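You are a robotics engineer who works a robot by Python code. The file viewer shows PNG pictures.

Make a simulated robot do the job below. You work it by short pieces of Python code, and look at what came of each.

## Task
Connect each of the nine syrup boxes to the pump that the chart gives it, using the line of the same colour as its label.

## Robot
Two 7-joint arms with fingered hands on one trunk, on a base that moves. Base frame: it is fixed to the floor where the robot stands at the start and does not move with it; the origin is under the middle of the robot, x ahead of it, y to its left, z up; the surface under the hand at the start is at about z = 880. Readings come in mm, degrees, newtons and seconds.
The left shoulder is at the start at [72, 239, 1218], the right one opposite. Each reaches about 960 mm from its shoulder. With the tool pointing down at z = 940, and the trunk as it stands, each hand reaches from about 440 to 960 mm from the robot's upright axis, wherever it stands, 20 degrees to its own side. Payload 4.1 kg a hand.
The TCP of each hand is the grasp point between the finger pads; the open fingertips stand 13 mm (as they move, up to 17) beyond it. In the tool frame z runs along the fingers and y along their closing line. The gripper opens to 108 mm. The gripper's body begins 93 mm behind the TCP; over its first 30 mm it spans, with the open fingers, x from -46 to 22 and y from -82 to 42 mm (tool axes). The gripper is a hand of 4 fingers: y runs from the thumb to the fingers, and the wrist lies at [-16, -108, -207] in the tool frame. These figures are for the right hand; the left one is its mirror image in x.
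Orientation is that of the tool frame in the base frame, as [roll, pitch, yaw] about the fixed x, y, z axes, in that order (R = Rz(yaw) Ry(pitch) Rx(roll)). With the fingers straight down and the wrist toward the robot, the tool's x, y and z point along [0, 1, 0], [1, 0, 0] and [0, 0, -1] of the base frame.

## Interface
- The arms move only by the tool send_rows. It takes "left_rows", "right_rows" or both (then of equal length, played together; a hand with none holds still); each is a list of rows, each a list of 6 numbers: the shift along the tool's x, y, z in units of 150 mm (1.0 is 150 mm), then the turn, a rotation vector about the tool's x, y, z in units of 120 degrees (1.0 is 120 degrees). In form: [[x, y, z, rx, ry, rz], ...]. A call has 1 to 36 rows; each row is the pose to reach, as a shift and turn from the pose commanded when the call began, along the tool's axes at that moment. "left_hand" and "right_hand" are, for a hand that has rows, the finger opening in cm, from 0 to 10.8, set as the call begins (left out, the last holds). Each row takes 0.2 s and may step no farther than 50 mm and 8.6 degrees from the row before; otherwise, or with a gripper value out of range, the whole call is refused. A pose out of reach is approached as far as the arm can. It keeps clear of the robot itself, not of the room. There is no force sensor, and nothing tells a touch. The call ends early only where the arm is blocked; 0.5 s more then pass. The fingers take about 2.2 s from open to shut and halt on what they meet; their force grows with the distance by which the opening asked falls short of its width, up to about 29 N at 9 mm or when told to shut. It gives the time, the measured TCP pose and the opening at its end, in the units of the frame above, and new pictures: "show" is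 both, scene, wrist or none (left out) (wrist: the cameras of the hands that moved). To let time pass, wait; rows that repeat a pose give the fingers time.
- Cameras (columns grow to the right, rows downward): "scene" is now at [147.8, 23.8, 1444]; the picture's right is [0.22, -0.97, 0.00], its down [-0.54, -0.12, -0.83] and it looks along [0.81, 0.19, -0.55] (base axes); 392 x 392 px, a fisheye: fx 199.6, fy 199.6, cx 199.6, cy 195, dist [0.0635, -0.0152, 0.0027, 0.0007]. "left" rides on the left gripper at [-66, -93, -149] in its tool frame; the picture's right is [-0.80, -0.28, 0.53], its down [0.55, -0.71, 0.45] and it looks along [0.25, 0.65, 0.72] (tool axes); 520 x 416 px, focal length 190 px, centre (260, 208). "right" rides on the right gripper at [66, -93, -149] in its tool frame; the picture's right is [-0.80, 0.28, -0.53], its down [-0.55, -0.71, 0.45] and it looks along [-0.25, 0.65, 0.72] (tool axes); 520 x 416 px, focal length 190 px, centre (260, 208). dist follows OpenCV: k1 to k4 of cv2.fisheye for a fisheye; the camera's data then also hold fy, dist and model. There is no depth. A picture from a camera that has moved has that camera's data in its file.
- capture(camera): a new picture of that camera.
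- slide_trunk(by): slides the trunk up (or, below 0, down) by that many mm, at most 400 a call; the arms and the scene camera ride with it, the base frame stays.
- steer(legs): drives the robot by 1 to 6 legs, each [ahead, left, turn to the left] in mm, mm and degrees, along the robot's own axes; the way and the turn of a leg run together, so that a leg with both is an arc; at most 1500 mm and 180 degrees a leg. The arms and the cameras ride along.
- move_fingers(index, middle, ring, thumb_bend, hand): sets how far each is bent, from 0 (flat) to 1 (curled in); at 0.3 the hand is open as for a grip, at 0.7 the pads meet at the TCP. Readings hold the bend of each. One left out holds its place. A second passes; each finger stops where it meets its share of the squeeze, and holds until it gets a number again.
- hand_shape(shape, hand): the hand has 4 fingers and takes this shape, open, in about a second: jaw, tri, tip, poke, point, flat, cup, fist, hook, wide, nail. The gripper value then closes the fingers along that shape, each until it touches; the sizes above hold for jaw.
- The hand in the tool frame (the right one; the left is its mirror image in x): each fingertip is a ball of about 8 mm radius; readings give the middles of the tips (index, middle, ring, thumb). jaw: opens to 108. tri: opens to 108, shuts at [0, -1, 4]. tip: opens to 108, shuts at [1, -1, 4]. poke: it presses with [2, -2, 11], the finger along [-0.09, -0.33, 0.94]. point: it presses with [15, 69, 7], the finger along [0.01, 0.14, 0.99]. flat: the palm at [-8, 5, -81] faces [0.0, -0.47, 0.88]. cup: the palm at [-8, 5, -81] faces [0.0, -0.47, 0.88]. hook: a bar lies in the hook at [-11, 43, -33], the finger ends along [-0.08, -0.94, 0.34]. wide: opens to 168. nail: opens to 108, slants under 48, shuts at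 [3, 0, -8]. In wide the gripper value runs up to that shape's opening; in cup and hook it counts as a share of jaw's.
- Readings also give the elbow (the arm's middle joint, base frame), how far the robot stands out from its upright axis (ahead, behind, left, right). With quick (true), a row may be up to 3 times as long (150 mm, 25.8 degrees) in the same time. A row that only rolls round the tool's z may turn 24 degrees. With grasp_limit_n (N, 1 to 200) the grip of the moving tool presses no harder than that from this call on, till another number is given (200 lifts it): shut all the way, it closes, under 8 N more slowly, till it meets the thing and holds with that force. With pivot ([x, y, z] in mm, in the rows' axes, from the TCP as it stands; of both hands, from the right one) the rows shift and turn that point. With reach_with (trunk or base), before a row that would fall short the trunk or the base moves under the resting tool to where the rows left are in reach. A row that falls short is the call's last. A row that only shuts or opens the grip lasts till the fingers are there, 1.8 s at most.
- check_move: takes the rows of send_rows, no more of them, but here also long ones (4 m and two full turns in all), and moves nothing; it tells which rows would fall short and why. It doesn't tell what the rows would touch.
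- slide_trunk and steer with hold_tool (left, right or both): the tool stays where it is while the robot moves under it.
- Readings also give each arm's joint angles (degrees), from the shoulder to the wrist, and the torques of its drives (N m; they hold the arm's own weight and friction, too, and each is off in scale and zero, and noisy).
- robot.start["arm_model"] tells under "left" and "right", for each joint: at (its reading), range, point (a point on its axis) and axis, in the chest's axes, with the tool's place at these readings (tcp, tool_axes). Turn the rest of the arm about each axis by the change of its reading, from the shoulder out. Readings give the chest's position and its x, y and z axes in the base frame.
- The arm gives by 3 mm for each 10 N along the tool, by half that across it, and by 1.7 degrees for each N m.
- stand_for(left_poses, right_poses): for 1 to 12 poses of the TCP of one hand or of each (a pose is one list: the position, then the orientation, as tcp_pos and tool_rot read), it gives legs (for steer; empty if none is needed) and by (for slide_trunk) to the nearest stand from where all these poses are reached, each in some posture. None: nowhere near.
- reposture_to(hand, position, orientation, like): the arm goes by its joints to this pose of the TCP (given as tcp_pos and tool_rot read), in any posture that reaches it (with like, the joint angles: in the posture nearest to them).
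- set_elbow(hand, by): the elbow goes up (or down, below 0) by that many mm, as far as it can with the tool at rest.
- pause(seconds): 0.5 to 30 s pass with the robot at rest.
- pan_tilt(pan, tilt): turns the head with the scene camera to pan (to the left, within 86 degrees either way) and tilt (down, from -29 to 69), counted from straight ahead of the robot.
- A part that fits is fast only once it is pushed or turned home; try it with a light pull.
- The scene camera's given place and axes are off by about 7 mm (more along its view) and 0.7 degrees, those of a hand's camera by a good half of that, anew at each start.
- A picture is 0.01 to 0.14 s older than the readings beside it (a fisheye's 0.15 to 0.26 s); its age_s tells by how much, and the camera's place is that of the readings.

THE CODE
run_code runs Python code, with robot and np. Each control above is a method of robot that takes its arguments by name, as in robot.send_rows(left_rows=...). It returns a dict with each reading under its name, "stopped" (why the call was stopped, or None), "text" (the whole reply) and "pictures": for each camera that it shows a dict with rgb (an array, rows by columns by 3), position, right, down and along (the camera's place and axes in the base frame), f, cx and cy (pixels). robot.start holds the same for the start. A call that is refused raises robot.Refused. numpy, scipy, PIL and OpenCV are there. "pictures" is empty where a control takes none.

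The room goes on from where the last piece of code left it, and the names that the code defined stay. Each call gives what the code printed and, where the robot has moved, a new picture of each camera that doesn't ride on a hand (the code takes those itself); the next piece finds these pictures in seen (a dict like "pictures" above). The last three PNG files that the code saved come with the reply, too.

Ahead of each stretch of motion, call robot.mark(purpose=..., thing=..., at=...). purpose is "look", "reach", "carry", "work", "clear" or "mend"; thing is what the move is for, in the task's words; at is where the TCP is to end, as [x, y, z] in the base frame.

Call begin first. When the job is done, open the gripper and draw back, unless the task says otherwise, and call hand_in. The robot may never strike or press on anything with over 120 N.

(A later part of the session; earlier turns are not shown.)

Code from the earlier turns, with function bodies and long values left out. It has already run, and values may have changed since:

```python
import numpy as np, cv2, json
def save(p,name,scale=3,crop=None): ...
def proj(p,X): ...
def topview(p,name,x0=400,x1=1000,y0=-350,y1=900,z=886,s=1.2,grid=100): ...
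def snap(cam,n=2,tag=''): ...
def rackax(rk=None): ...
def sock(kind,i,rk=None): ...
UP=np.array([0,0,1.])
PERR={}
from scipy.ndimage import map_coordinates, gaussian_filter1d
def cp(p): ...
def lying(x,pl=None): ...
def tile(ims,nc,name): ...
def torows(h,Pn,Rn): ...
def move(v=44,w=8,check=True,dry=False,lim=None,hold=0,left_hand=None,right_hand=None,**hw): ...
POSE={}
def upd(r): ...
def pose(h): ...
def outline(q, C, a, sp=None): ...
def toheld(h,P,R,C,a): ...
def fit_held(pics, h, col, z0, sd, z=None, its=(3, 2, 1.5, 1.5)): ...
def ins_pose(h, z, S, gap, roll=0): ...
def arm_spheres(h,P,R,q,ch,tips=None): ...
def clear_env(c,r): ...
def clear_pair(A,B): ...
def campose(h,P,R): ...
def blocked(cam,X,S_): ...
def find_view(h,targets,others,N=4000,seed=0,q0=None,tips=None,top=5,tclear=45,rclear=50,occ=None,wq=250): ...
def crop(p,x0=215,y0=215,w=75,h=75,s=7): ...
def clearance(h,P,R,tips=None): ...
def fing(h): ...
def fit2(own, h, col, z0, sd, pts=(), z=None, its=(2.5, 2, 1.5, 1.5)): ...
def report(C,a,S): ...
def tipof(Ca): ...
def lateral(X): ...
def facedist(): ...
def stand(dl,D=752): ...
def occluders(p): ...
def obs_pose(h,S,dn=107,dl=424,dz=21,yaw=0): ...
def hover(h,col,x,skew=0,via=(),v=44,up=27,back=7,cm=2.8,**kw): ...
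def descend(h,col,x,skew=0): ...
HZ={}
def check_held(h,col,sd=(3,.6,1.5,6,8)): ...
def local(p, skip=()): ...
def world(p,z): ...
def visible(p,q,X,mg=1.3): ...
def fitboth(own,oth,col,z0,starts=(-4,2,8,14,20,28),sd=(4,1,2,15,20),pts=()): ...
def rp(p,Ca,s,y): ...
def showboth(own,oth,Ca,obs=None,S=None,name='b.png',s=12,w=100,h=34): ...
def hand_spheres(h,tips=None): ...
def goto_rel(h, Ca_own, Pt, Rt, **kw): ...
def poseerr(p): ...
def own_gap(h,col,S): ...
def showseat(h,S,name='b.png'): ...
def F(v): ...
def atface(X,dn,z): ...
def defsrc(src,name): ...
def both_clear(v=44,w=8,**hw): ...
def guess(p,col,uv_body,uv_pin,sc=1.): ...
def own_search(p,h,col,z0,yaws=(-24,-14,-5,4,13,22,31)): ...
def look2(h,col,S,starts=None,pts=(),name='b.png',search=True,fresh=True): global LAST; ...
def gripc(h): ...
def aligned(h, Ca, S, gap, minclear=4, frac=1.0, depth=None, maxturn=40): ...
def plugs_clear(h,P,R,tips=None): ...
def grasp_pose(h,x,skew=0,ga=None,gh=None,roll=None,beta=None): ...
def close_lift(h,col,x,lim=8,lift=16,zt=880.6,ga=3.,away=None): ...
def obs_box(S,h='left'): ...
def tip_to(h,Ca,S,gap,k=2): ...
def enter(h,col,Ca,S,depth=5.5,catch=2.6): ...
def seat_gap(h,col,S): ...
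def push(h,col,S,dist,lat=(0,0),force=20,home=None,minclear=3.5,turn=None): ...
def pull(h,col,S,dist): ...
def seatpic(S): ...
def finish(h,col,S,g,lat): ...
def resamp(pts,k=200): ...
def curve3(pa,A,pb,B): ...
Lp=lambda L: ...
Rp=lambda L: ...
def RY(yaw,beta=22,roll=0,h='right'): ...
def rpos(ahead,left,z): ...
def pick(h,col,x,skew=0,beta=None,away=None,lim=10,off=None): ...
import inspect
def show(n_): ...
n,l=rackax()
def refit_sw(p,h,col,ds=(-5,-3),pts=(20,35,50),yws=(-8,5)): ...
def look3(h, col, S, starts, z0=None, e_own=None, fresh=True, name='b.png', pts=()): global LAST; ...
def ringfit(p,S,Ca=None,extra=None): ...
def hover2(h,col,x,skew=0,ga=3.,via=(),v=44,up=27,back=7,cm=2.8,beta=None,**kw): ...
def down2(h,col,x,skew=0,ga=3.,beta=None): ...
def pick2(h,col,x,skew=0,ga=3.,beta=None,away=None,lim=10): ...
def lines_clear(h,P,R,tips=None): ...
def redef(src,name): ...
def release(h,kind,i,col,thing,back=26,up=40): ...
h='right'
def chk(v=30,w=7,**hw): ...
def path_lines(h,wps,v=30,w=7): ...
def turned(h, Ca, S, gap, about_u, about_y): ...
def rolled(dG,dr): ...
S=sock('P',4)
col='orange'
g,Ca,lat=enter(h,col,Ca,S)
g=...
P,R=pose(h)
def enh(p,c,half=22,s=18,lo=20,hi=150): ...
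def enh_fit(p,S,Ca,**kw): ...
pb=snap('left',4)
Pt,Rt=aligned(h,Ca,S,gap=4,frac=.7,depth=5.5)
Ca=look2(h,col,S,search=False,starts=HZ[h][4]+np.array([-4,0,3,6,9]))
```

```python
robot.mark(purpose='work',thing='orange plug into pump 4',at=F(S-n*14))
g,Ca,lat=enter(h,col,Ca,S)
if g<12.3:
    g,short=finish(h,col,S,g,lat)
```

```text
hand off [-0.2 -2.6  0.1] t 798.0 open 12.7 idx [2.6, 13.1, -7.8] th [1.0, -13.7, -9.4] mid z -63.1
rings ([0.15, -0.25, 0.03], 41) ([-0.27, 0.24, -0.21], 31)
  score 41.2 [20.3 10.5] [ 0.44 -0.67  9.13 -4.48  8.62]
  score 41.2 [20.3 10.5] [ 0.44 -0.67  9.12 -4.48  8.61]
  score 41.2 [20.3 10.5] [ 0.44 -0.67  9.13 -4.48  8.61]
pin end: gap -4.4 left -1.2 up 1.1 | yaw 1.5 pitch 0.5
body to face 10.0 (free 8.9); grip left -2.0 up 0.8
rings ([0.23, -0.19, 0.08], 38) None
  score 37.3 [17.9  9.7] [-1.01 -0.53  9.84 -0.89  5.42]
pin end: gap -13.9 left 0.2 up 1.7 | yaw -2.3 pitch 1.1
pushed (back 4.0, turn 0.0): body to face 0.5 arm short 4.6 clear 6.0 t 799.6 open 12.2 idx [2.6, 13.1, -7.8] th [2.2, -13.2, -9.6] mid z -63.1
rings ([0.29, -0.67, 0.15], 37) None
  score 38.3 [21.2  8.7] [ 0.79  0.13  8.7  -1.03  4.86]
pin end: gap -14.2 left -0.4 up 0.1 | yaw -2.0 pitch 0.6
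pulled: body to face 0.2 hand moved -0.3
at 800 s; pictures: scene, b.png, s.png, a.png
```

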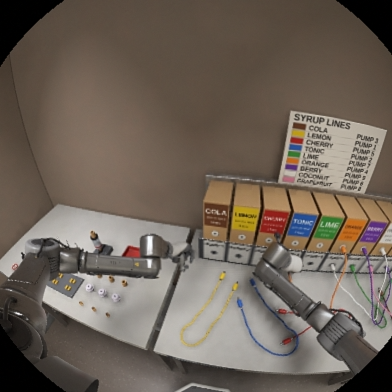

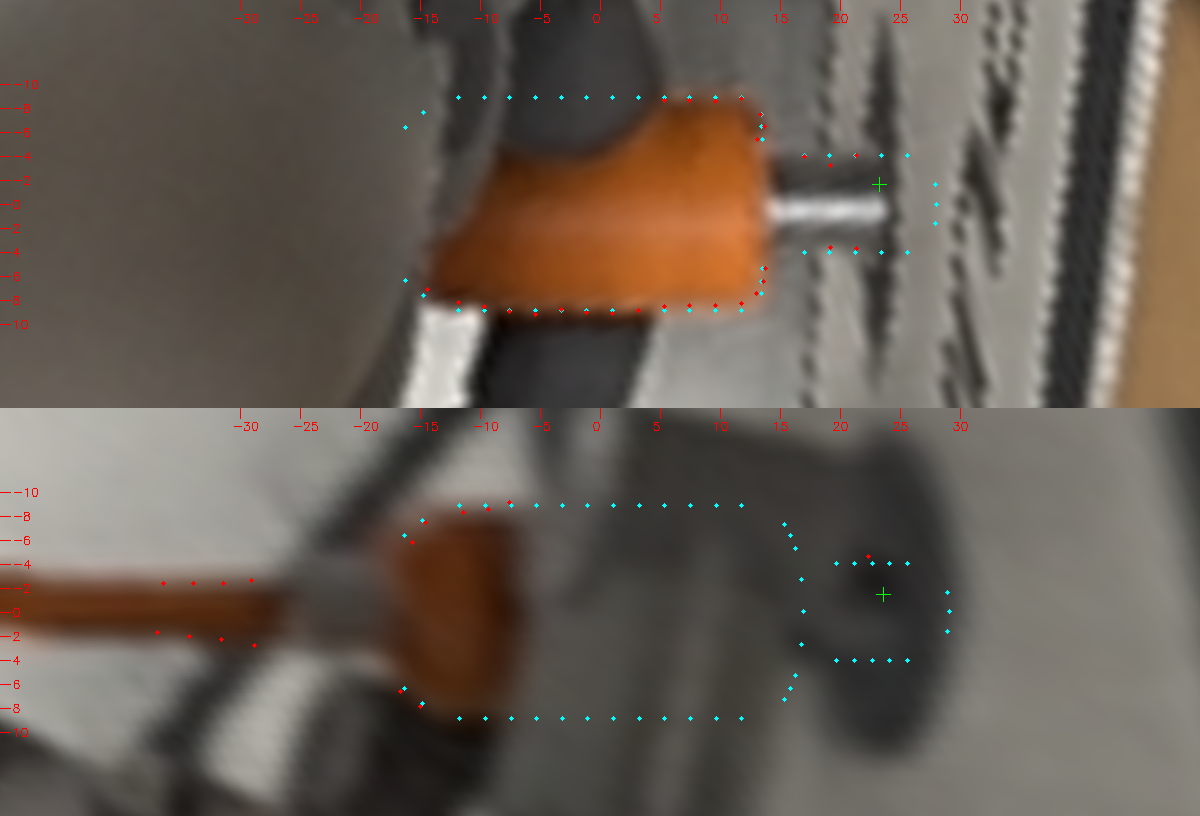

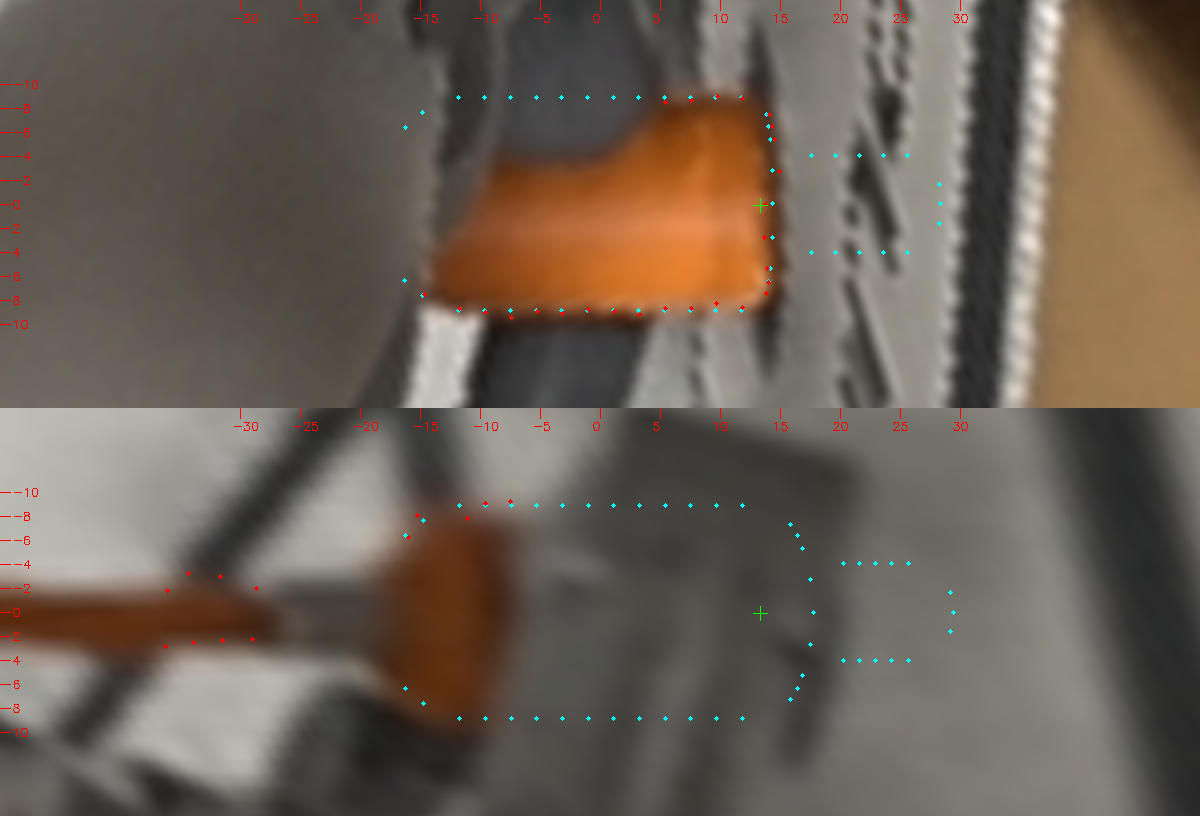

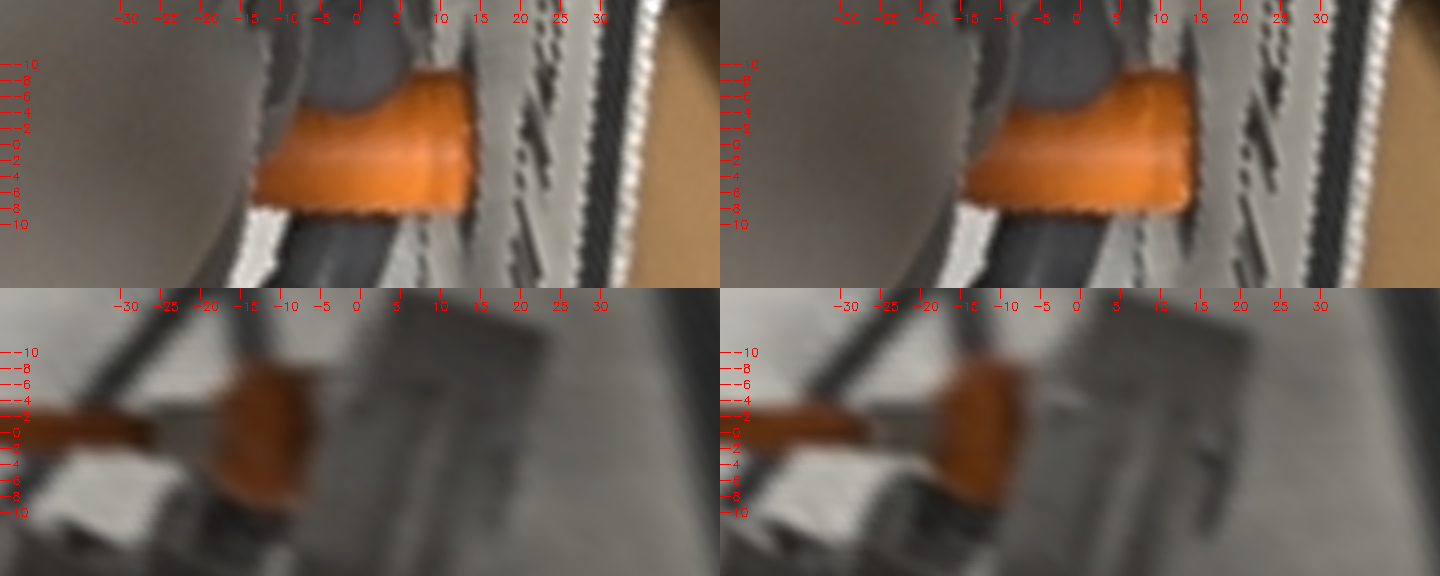

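```python
wrel=release(h,'P',4,'orange','orange plug',back=22,up=36)
wr=wrel+[(np.array([775,400,985.]),RY(45,30,0)),(np.array([720,385,975.]),RY(80,28,0))]
cl=both_clear(right=wr,v=30,w=7); print(path_lines(h,wr),chk(30,7,right=wr))
robot.mark(purpose='reach',thing='cherry (red) line',at=[692,372,882])
move(right=wr,v=30,w=7,right_hand=2.7)
pr=snap('right',2); pl=snap('left',2); print(local(pr),local(pl))
a=topview(cp(pr),None,x0=600,x1=820,y0=280,y1=500,z=884,s=4,grid=20); b=topview(cp(pl),None,x0=600,x1=820,y0=280,y1=500,z=884,s=4,grid=20)
tile([a,b],2,'a.png'); save(pr,'b.png',2)
```

```text
right opening 26.8 tips [[1.3, 20.5, -7.0], [-8.9, -3.8, -52.0], [-27.6, -7.2, -61.1], [-0.1, -21.2, -8.6]] t 802.0
arms, rack, table, plugs: [[243, 243, 249, 258, 272, 287, 305, 324, 338, 349, 357, 357, 358, 358], [13, 34, 48, 60, 71, 83, 94, 106, 113, 120, 127, 134, 143, 145], [64, 85, 88, 92, 95, 98, 101, 104, 102, 101, 99, 97, 95, 94], [8, 28, 34, 42, 52, 64, 76, 88, 94, 98, 102, 107, 113, 115]]
{'P4': 19.8} 14 rows: every row is in reach
right at [719.96 382.38 975.26] off [-0.04 -2.62  0.26] 0.2 deg open 26.9 q [ 18  60 -57 115   4 -45 107] elbow z 1230.3
(['P1', 'P2', 'P3', 'B2', 'B3', 'B4', 'B5'], [0.18, -0.65, 0.68, 0.01, -0.05, 0.02], 0.09) (['P1', 'P2', 'P3', 'P5', 'B1'], [0.01, -0.59, -1.13, 0.05, -0.02, -0.01], 0.09)
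at 805 s; pictures: scene, a.png, b.png
```

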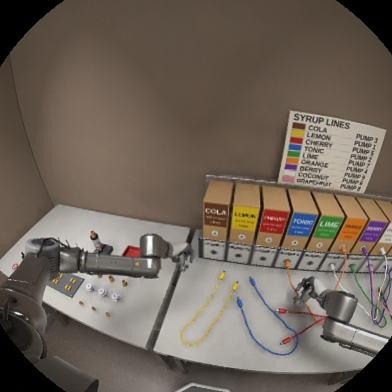

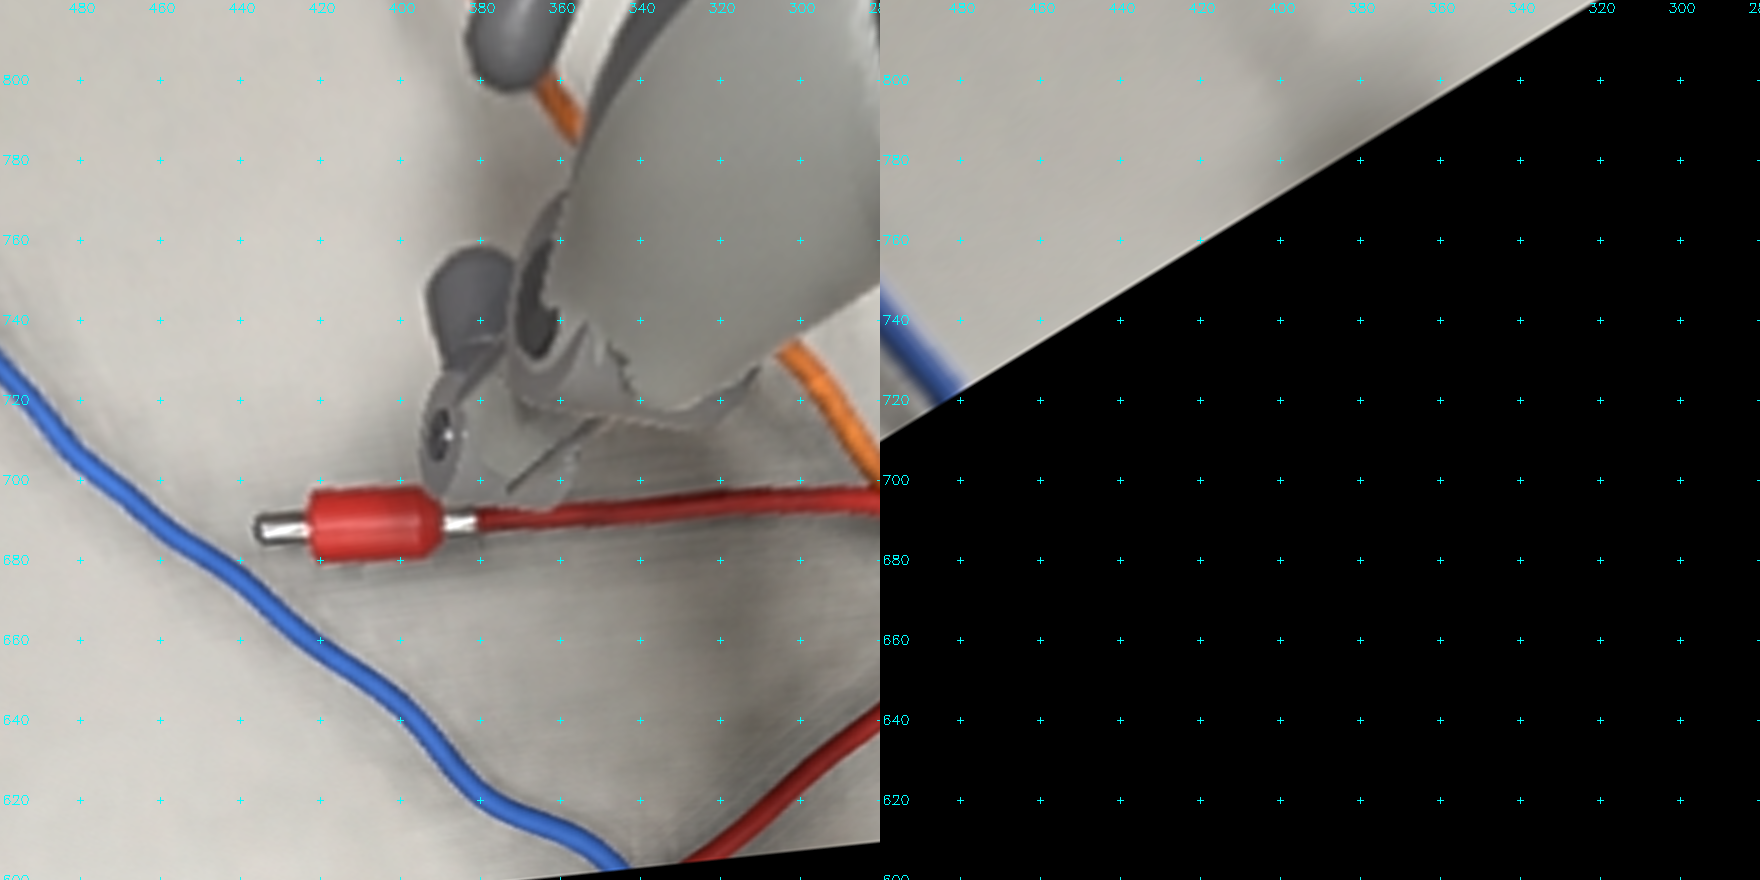

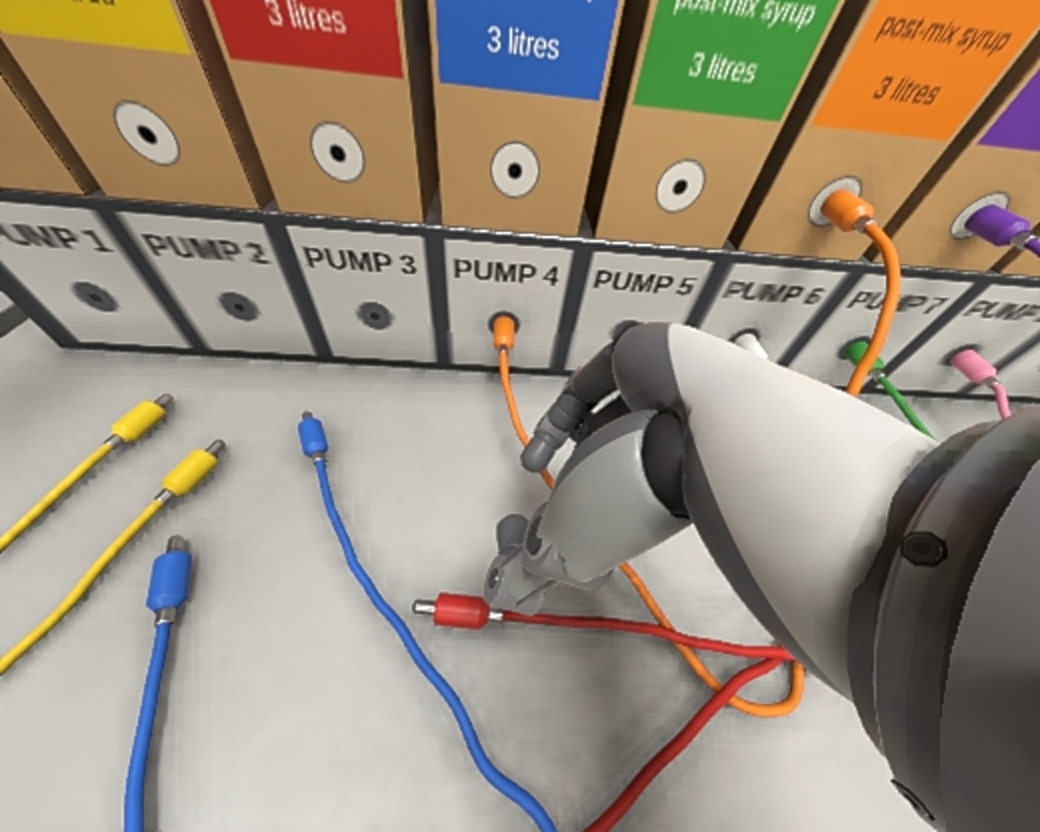

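```python
col='red'; S=sock('P',5); x=guess(pr,col,(460,610),(420,607),2.); sk=10
Po,Ro=obs_pose('left',S)
Pg,Rg=grasp_pose(h,x,sk); robot.mark(purpose='reach',thing='cherry (red) line, plug for pump 5',at=F(Pg))
cl=both_clear(right=[(Pg+[0,0,27]-lying(x)[1]*7,Rg)],left=[(Po,Ro)],v=26,w=7)
x,im,p=hover2(h,col,x,sk,v=26,w=7,left=[(Po,Ro)])
tile([im],1,'b.png')
x=pick2(h,col,x,sk,ga=3,lim=10)
```

```text
red [687.66 407.56  92.47] rms 0.25 lateral [-215.  525.] face 221
arms, rack, table, plugs: [[357, 357, 355, 333, 308, 299], [60, 55, 53, 53, 53, 53], [80, 73, 59, 45, 31, 26], [115, 114, 115, 119, 125, 127]]
right at [687.2  398.56 905.54] off [-0.43  1.05 -1.06] 0.5 deg open 28.1 q [ 21  60 -68 102  10 -15  91] elbow z 1230.1
left at [762.97 711.39 960.97] off [0.37 1.   0.59] 0.3 deg open 16.9 q [ 46  42 -76  98  22 -42  77] elbow z 1231.1
plug [685.35 407.3   92.79] rms 0.30 moved [-2.31 -0.26  0.32]
right at [685.59 404.31 882.55] off [0.55 0.07 2.95] 0.2 deg open 28.6 q [ 19  56 -67  98   8 -14  90] elbow z 1212.8
plug [686.73 407.45  93.51] rms 0.28 in tool [2.8  1.8  6.66 9.26 0.13] t 808.6 open 28.6 idx [1.7, 21.6, -7.3] th [0.5, -22.0, -8.8] mid z -50.5
[688.62 404.46 880.76] t 810.2 open 15.2 idx [2.0, 13.1, -8.0] th [1.1, -16.8, -8.8] mid z -58.2
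lay [ 3.3  -1.19  8.45  9.23  0.21] gripped [ 2.73 -0.29  8.1   6.24 -0.25] 0.28
right at [687.69 404.65 894.63] off [-0.93  0.19 -2.13] 0.2 deg open 14.7 q [ 20  58 -67 101   9 -16  90] elbow z 1218.8
t 811.3 open 14.7 idx [2.0, 13.1, -8.0] th [1.1, -16.8, -8.8] mid z -62.4
lifted [ 2.91 -0.07  7.4   6.4  -1.45] 0.28
at 811 s; pictures: scene, b.png, a.png
```

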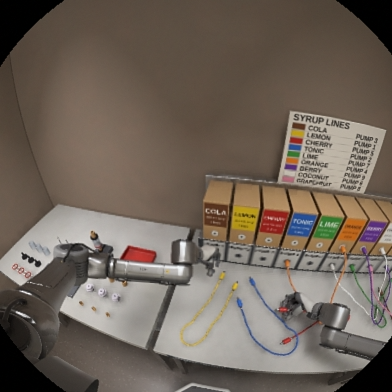

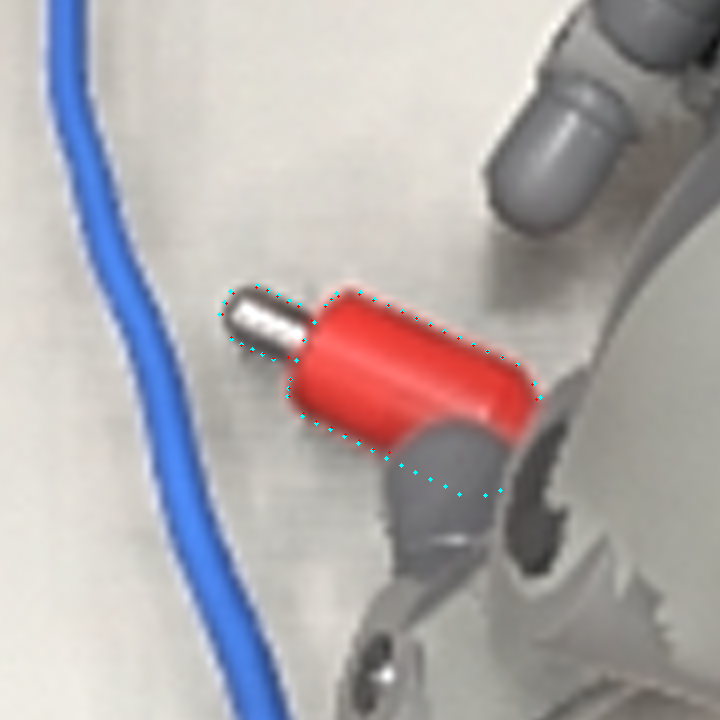

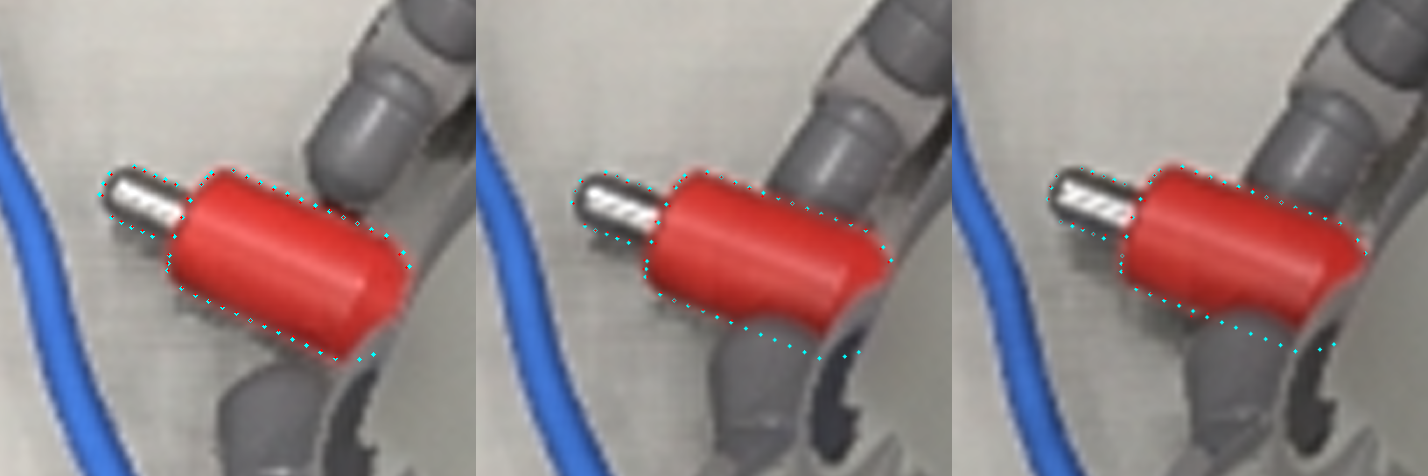

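```python
P,R=pose(h); zi=HZ[h].copy(); zi[3]=-5; zi[4]=5
Pi,Ri=ins_pose(h,zi,S,13,4)
wr=[(np.array([700,398,928.]),RY(88,32,0)),(np.array([775,345,940.]),RY(45,32,2)),(Pi-n*35+UP*3+l*6,RY(12,32,4)),(Pi,Ri)]
cl=both_clear(right=wr,v=24,w=7); print(path_lines(h,wr),chk(24,7,right=wr))
robot.mark(purpose='carry',thing='cherry (red) line to pump 5',at=F(Pi))
move(right=wr,v=24,w=7,right_hand=0,lim=13); print(fing(h))
Ca=look2(h,col,S,starts=np.arange(-8,25,4)); save(LAST[1],'a.png',2)
```

```text
arms, rack, table, plugs: [[299, 304, 297, 291, 287, 283, 280, 278, 277, 266, 257, 249, 242, 236, 232, 228], [169, 168, 164, 157, 148, 140, 133, 125, 117, 108, 99, 90, 81, 67, 45, 30], [23, 37, 47, 51, 53, 54, 56, 58, 59, 59, 58, 57, 56, 54, 53, 52], [127, 126, 120, 114, 109, 106, 105, 105, 104, 101, 93, 83, 73, 64, 56, 55]]
{} 16 rows: every row is in reach
right at [881.24 299.22 933.47] off [0.26 0.05 1.17] 0.5 deg open 13.3 q [ 29  22 -33  74  -7 -89 137] elbow z 1123.2
t 815.2 open 13.3 idx [3.1, 12.6, -7.2] th [0.8, -15.7, -9.1] mid z -63.8
own 27.2 [ 2.31 -0.23  7.45  3.98 -0.9 ]
rings ([-0.08, 0.04, -0.03], 48) ([0.16, -0.15, -0.16], 48)
  score 51.7 [28.9 12.1] [ 3.09 -1.23  9.18 -5.5  16.08]
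  score 51.7 [28.9 12.1] [ 3.09 -1.23  9.18 -5.5  16.08]
  score 51.7 [28.9 12.1] [ 3.09 -1.23  9.18 -5.5  16.08]
pin end: gap 12.2 left 1.6 up 8.0 | yaw -0.6 pitch 11.2
at 820 s; pictures: scene, b.png, a.png
```

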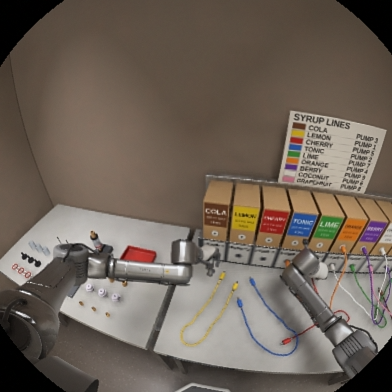

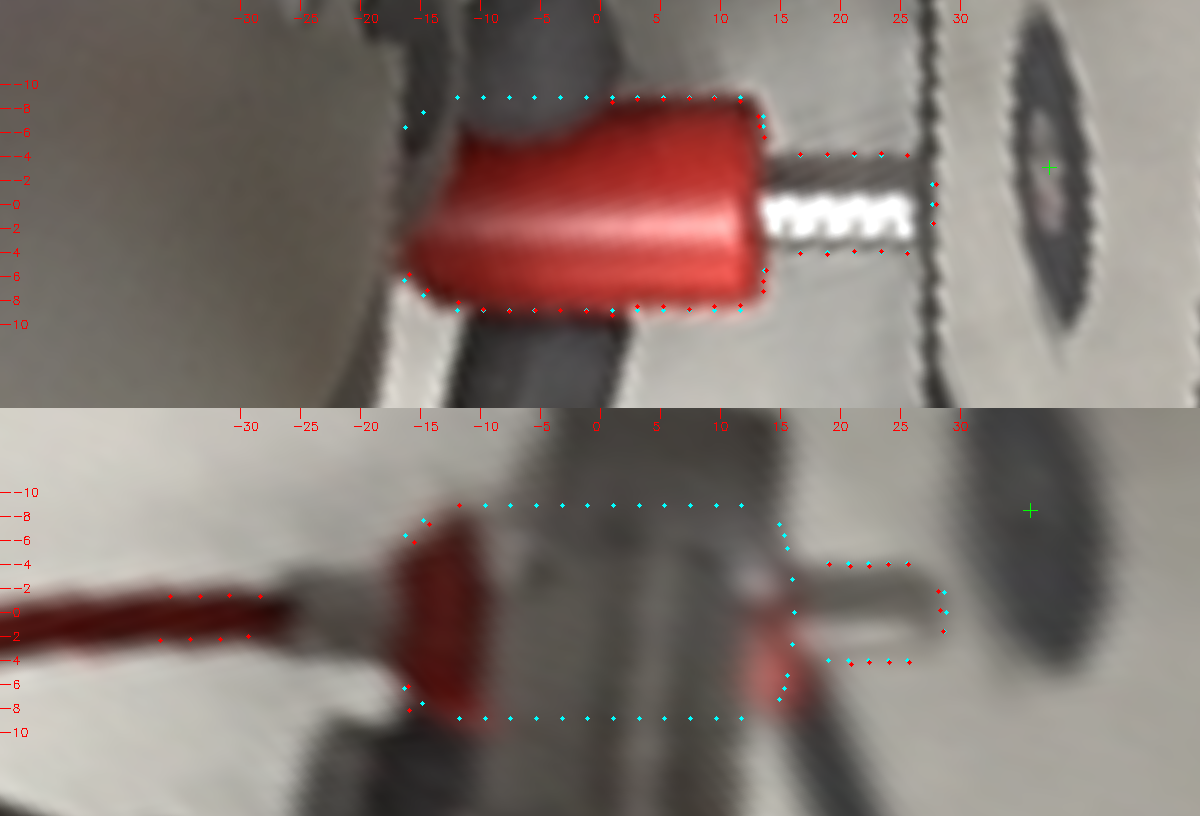

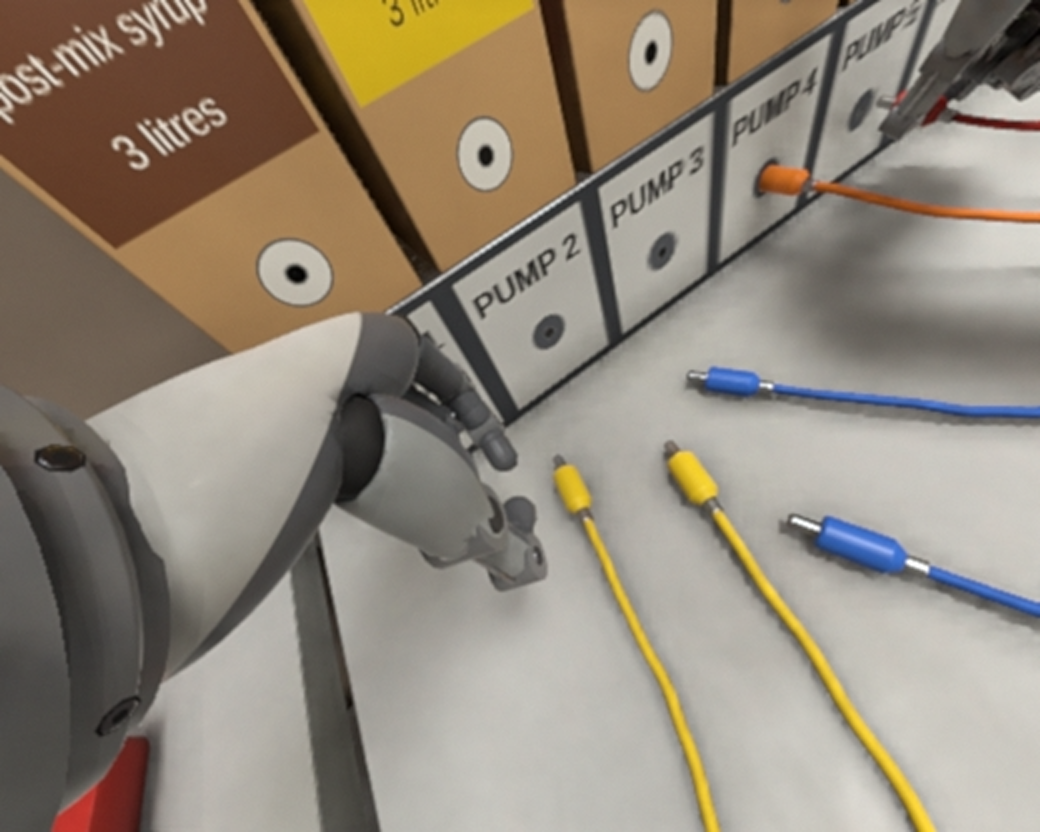

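```python
POSE[h]=poseerr(LAST[0]); Pt,Rt=aligned(h,Ca,S,gap=5,frac=.7,depth=5.5)
move(right=[(Pt,Rt)],v=5,w=3)
Ca=look2(h,col,S,search=False,starts=HZ[h][4]+np.array([-6,-3,0,3,6,9])); print(fing(h))
```

```text
left tipped by 5.5, clearance 5.3
right at [887.99 299.23 925.78] off [-0.58 -0.21 -0.58] 0.5 deg open 13.3 q [ 30  22 -34  70  -6 -88 135] elbow z 1128.4
rings ([0.3, -0.59, 0.05], 47) ([0.16, -0.26, -0.2], 42)
  score 46.3 [28.9  9. ] [ 3.61 -0.49  7.89 -4.3  12.59]
  score 46.3 [27.7  9.4] [ 2.65 -1.79  9.99 -7.27 18.11]
  score 46.3 [27.7  9.4] [ 2.65 -1.79  9.99 -7.27 18.11]
pin end: gap 4.4 left -0.2 up -4.0 | yaw -0.9 pitch 5.5
t 821.0 open 13.3 idx [3.1, 12.6, -7.2] th [0.8, -15.7, -9.1] mid z -62.4
at 821 s; pictures: scene, b.png
```

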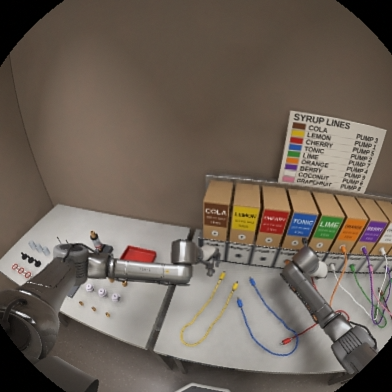

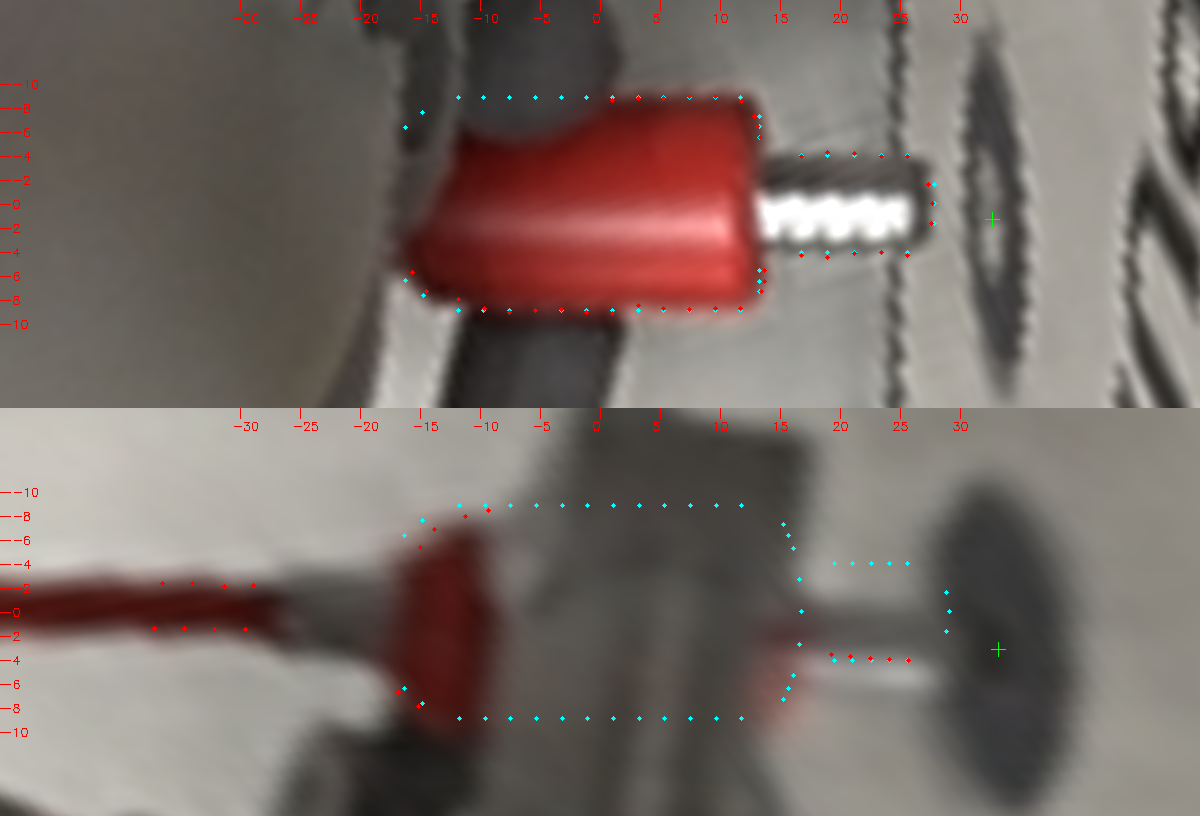

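```python
def pin_dark(p,q,C,a):
    # how much darker the pin's lower half is than what lies just under it (side view)
    v=C-q['position']; v/=np.linalg.norm(v); d=np.cross(a,v); d/=np.linalg.norm(d); d*=-np.sign(d[2]); g=p['rgb'].astype(np.float32).mean(2)
    def at(o):
        uv=proj(q,np.array([C+a*s+d*o for s in (19.5,21,22.5,24)])); return map_coordinates(g,[uv[:,1],uv[:,0]],order=1,mode='nearest').mean()
    return float(at(6.0)-at(2.2))
src=inspect.getsource(fitboth).replace("best.append((sc[0]+2*sc[1]","best.append((5*float(np.clip(pin_dark(oth,qs[1],*W(z))/18,0,1))+sc[0]+2*sc[1]")
redef(src,'fitboth')
HZ[h]=np.array([3,-1.2,9.2,-5.5,16.])
Ca=look2(h,col,S,search=False,starts=HZ[h][4]+np.array([-6,-3,0,3,6,9])); print(pin_dark(LAST[1],cp(LAST[1]),*Ca))
```

```text
rings ([0.31, -0.61, 0.04], 47) ([0.07, -0.18, -0.21], 42)
  score 50.5 [27.6  9.1] [ 2.6  -1.91 10.21 -7.2  17.95]
  score 50.5 [27.6  9.1] [ 2.6  -1.91 10.21 -7.2  17.95]
  score 50.5 [27.6  9.1] [ 2.6  -1.91 10.21 -7.2  17.95]
pin end: gap 5.4 left 2.2 up 1.1 | yaw 1.5 pitch 10.9
45.33811950683594
at 821 s; pictures: b.png
```

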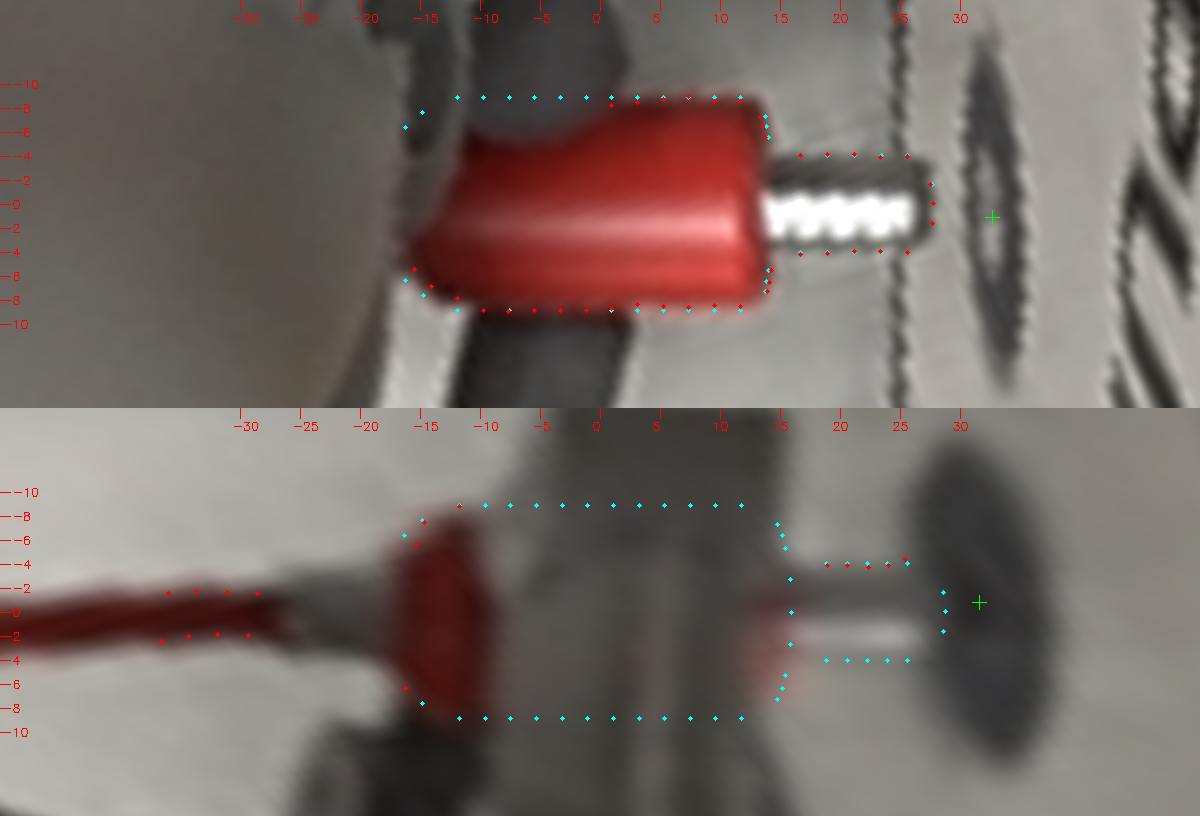

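```python
robot.mark(purpose='work',thing='cherry (red) plug into pump 5',at=F(S-n*15))
g,Ca,lat=enter(h,col,Ca,S)
if g<12.3:
    g,short=finish(h,col,S,g,lat)
```

```text
hand off [-1.88 -1.34 -0.43] t 823.0 open 13.2 idx [1.5, 12.8, -7.3] th [0.8, -15.7, -9.1] mid z -62.4
rings ([0.22, -0.83, 0.04], 41) ([0.18, -0.22, -0.19], 34)
  score 41.9 [23.8  9.4] [ 2.59 -0.5   7.58 -5.32  4.75]
  score 41.1 [23.7  9. ] [ 2.55 -0.55  7.68 -5.37  4.8 ]
  score 41.1 [23.7  9. ] [ 2.55 -0.55  7.68 -5.37  4.8 ]
pin end: gap -3.3 left -1.1 up -3.5 | yaw 0.7 pitch -2.2
body to face 11.1 (free 8.9); grip left -1.5 up -2.2
rings ([0.64, -1.34, 0.06], 37) None
  score 35.6 [18.   8.8] [ 1.83 -0.47  8.76 -6.02  4.72]
pin end: gap -14.8 left 0.3 up -0.2 | yaw 0.8 pitch 0.4
pushed (back 3.0, turn 0.0): body to face -0.4 arm short 3.5 clear 3.0 t 824.5 open 12.6 idx [1.5, 12.8, -7.3] th [0.4, -13.3, -10.4] mid z -62.4
rings ([0.17, -0.77, 0.12], 36) None
  score 36.4 [20.1  8.2] [ 3.05 -0.61  8.78 -5.13  4.16]
pin end: gap -14.9 left 0.5 up -0.1 | yaw 0.2 pitch -0.0
pulled: body to face -0.5 hand moved -1.2
at 825 s; pictures: scene, b.png, s.png, a.png
```

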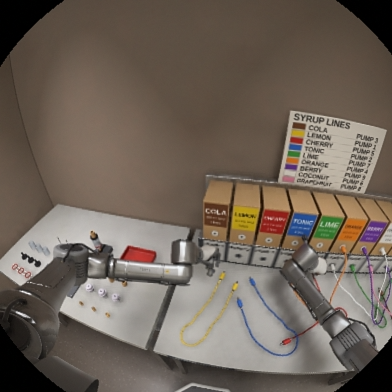

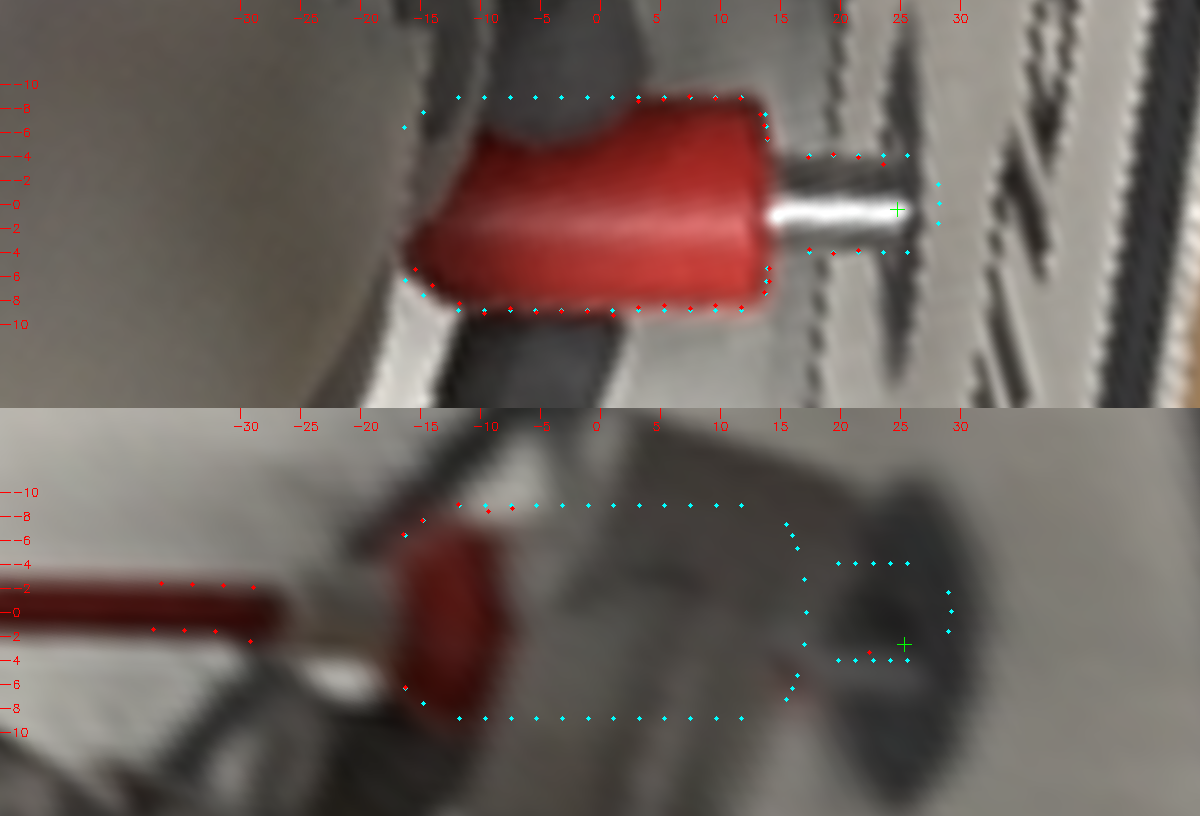

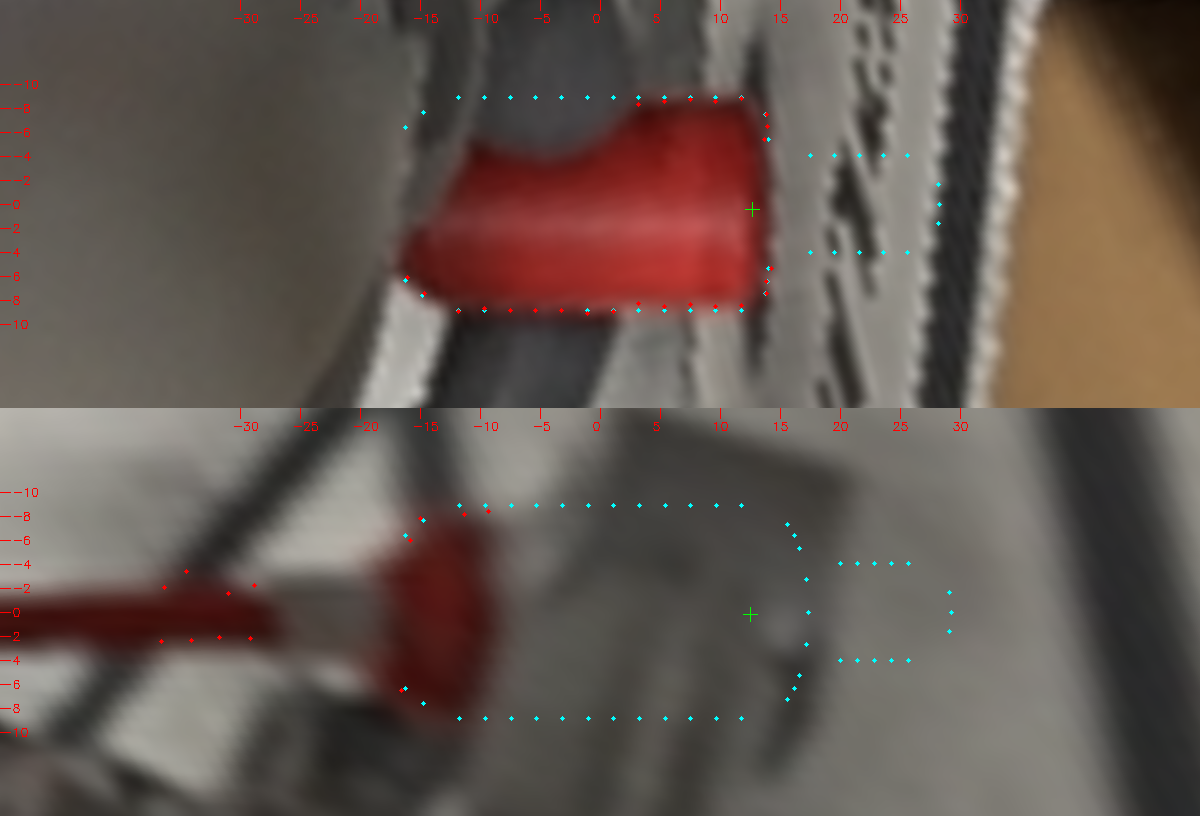

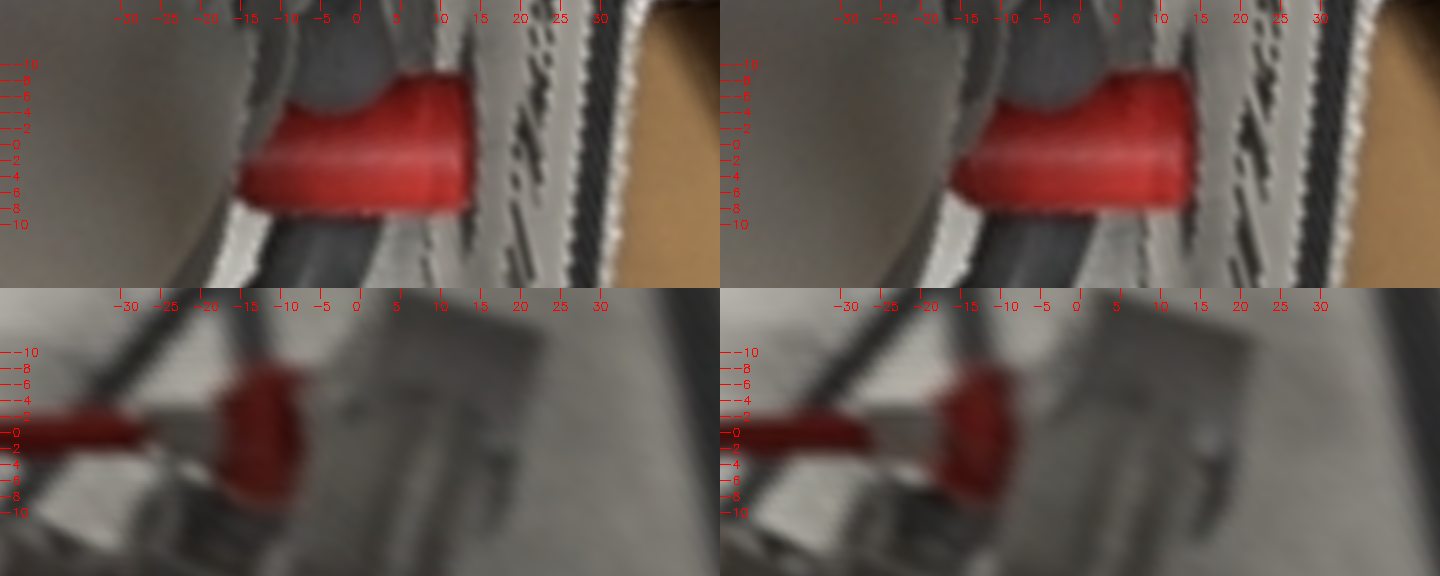

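```python
pl=snap('left',2); local(pl)
xb1=guess(pl,'blue',(733,381),(692,377),2.); xb2=guess(pl,'blue',(862,545),(797,522),2.)
xy1=guess(pl,'yellow',(572,489),(560,460),2.); xy2=guess(pl,'yellow',(692,477),(671,447),2.)
wrel=release(h,'P',5,'red','cherry (red) plug',back=22,up=38)
col='blue'; S=sock('B',4); x=xb1.copy(); sk=0
Pg,Rg=grasp_pose(h,x,sk); via=wrel+[(np.array([815,420,990.]),RY(25,32,2)),(Pg+[-8,-22,62],Rg)]
wr=via+[(Pg+[0,0,27]-lying(x)[1]*7,Rg)]
Pw=pose('left')[0]+l*50+UP*110; wl=[(Pw,Ro)]
cl=both_clear(right=wr,left=wl,v=30,w=7); print(path_lines(h,wr),chk(30,7,right=wr,left=wl))
```

```text
blue [795.01 550.65  34.47] rms 0.33 lateral [-88. 647.] face 96
blue [680.73 581.24  29.99] rms 0.54 lateral [-43. 537.] face 205
yellow [786.92 683.69  -6.16] rms 0.51 lateral [ 45. 655.] face 86
yellow [751.36 617.55  -7.91] rms 0.57 lateral [-16. 612.] face 130
right opening 27.8 tips [[1.1, 22.2, -7.2], [-9.2, -4.7, -51.9], [-27.0, -7.0, -60.8], [0.3, -21.8, -8.3]] t 826.9
arms, rack, table, plugs: [[243, 241, 223, 206, 192, 180, 169, 156, 145, 138, 135, 136, 133], [11, 30, 46, 52, 52, 52, 52, 52, 52, 52, 52, 52, 52], [65, 87, 92, 96, 101, 105, 106, 95, 84, 72, 60, 35, 26], [10, 29, 31, 47, 54, 61, 61, 60, 61, 72, 89, 98, 103]]
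{'P5': 21.4} 13 rows: every row is in reach
at 827 s; pictures: scene
```

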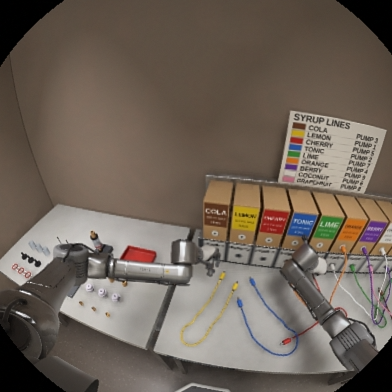

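```python
robot.mark(purpose='reach',thing='tonic (blue) line, plug for the tonic box',at=F(Pg))
x,im,p=hover2(h,col,x,3,via=via,v=30,w=7,left=wl)
tile([im],1,'b.png')
assert np.abs(x-xb1).max()<7
x=pick2(h,col,x,3,ga=3,lim=10)
```

```text
right at [786.1  544.58 905.96] off [-0.59 -0.52 -0.64] 0.5 deg open 28.1 q [ 23  15 -55  83 -20 -79 134] elbow z 1087.8
left at [ 754.75  760.33 1071.3 ] off [-1.84 -0.99  0.71] 0.2 deg open 16.9 q [ 52  55 -73 113  34 -47  75] elbow z 1317.0
plug [795.79 548.59  36.14] rms 0.30 moved [ 0.78 -2.06  1.67]
right at [792.84 547.22 880.12] off [-0.44  0.29  0.52] 0.3 deg open 29.0 q [ 24  15 -56  78 -20 -74 136] elbow z 1089.5
plug [794.2  549.74  36.41] rms 0.36 in tool [ 2.64 -1.06  9.09  2.93  0.03] t 831.9 open 29.0 idx [2.1, 20.5, -8.6] th [0.3, -21.8, -8.3] mid z -50.7
[792.96 546.9  879.97] t 833.6 open 13.0 idx [2.9, 13.1, -7.5] th [0.8, -14.3, -8.6] mid z -56.5
lay [ 2.74 -1.38  9.24  2.92  0.1 ] gripped [ 2.42 -0.7   8.88  1.51  0.09] 0.28
right at [793.38 548.28 896.7 ] off [0.42 1.38 0.72] 0.1 deg open 13.7 q [ 24  15 -55  81 -20 -76 134] elbow z 1089.1
t 834.7 open 13.7 idx [2.4, 14.8, -7.9] th [0.8, -14.3, -8.6] mid z -60.8
lifted [ 2.41 -0.22  7.99  4.   -0.32] 0.31
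at 835 s; pictures: scene, b.png, a.png
```

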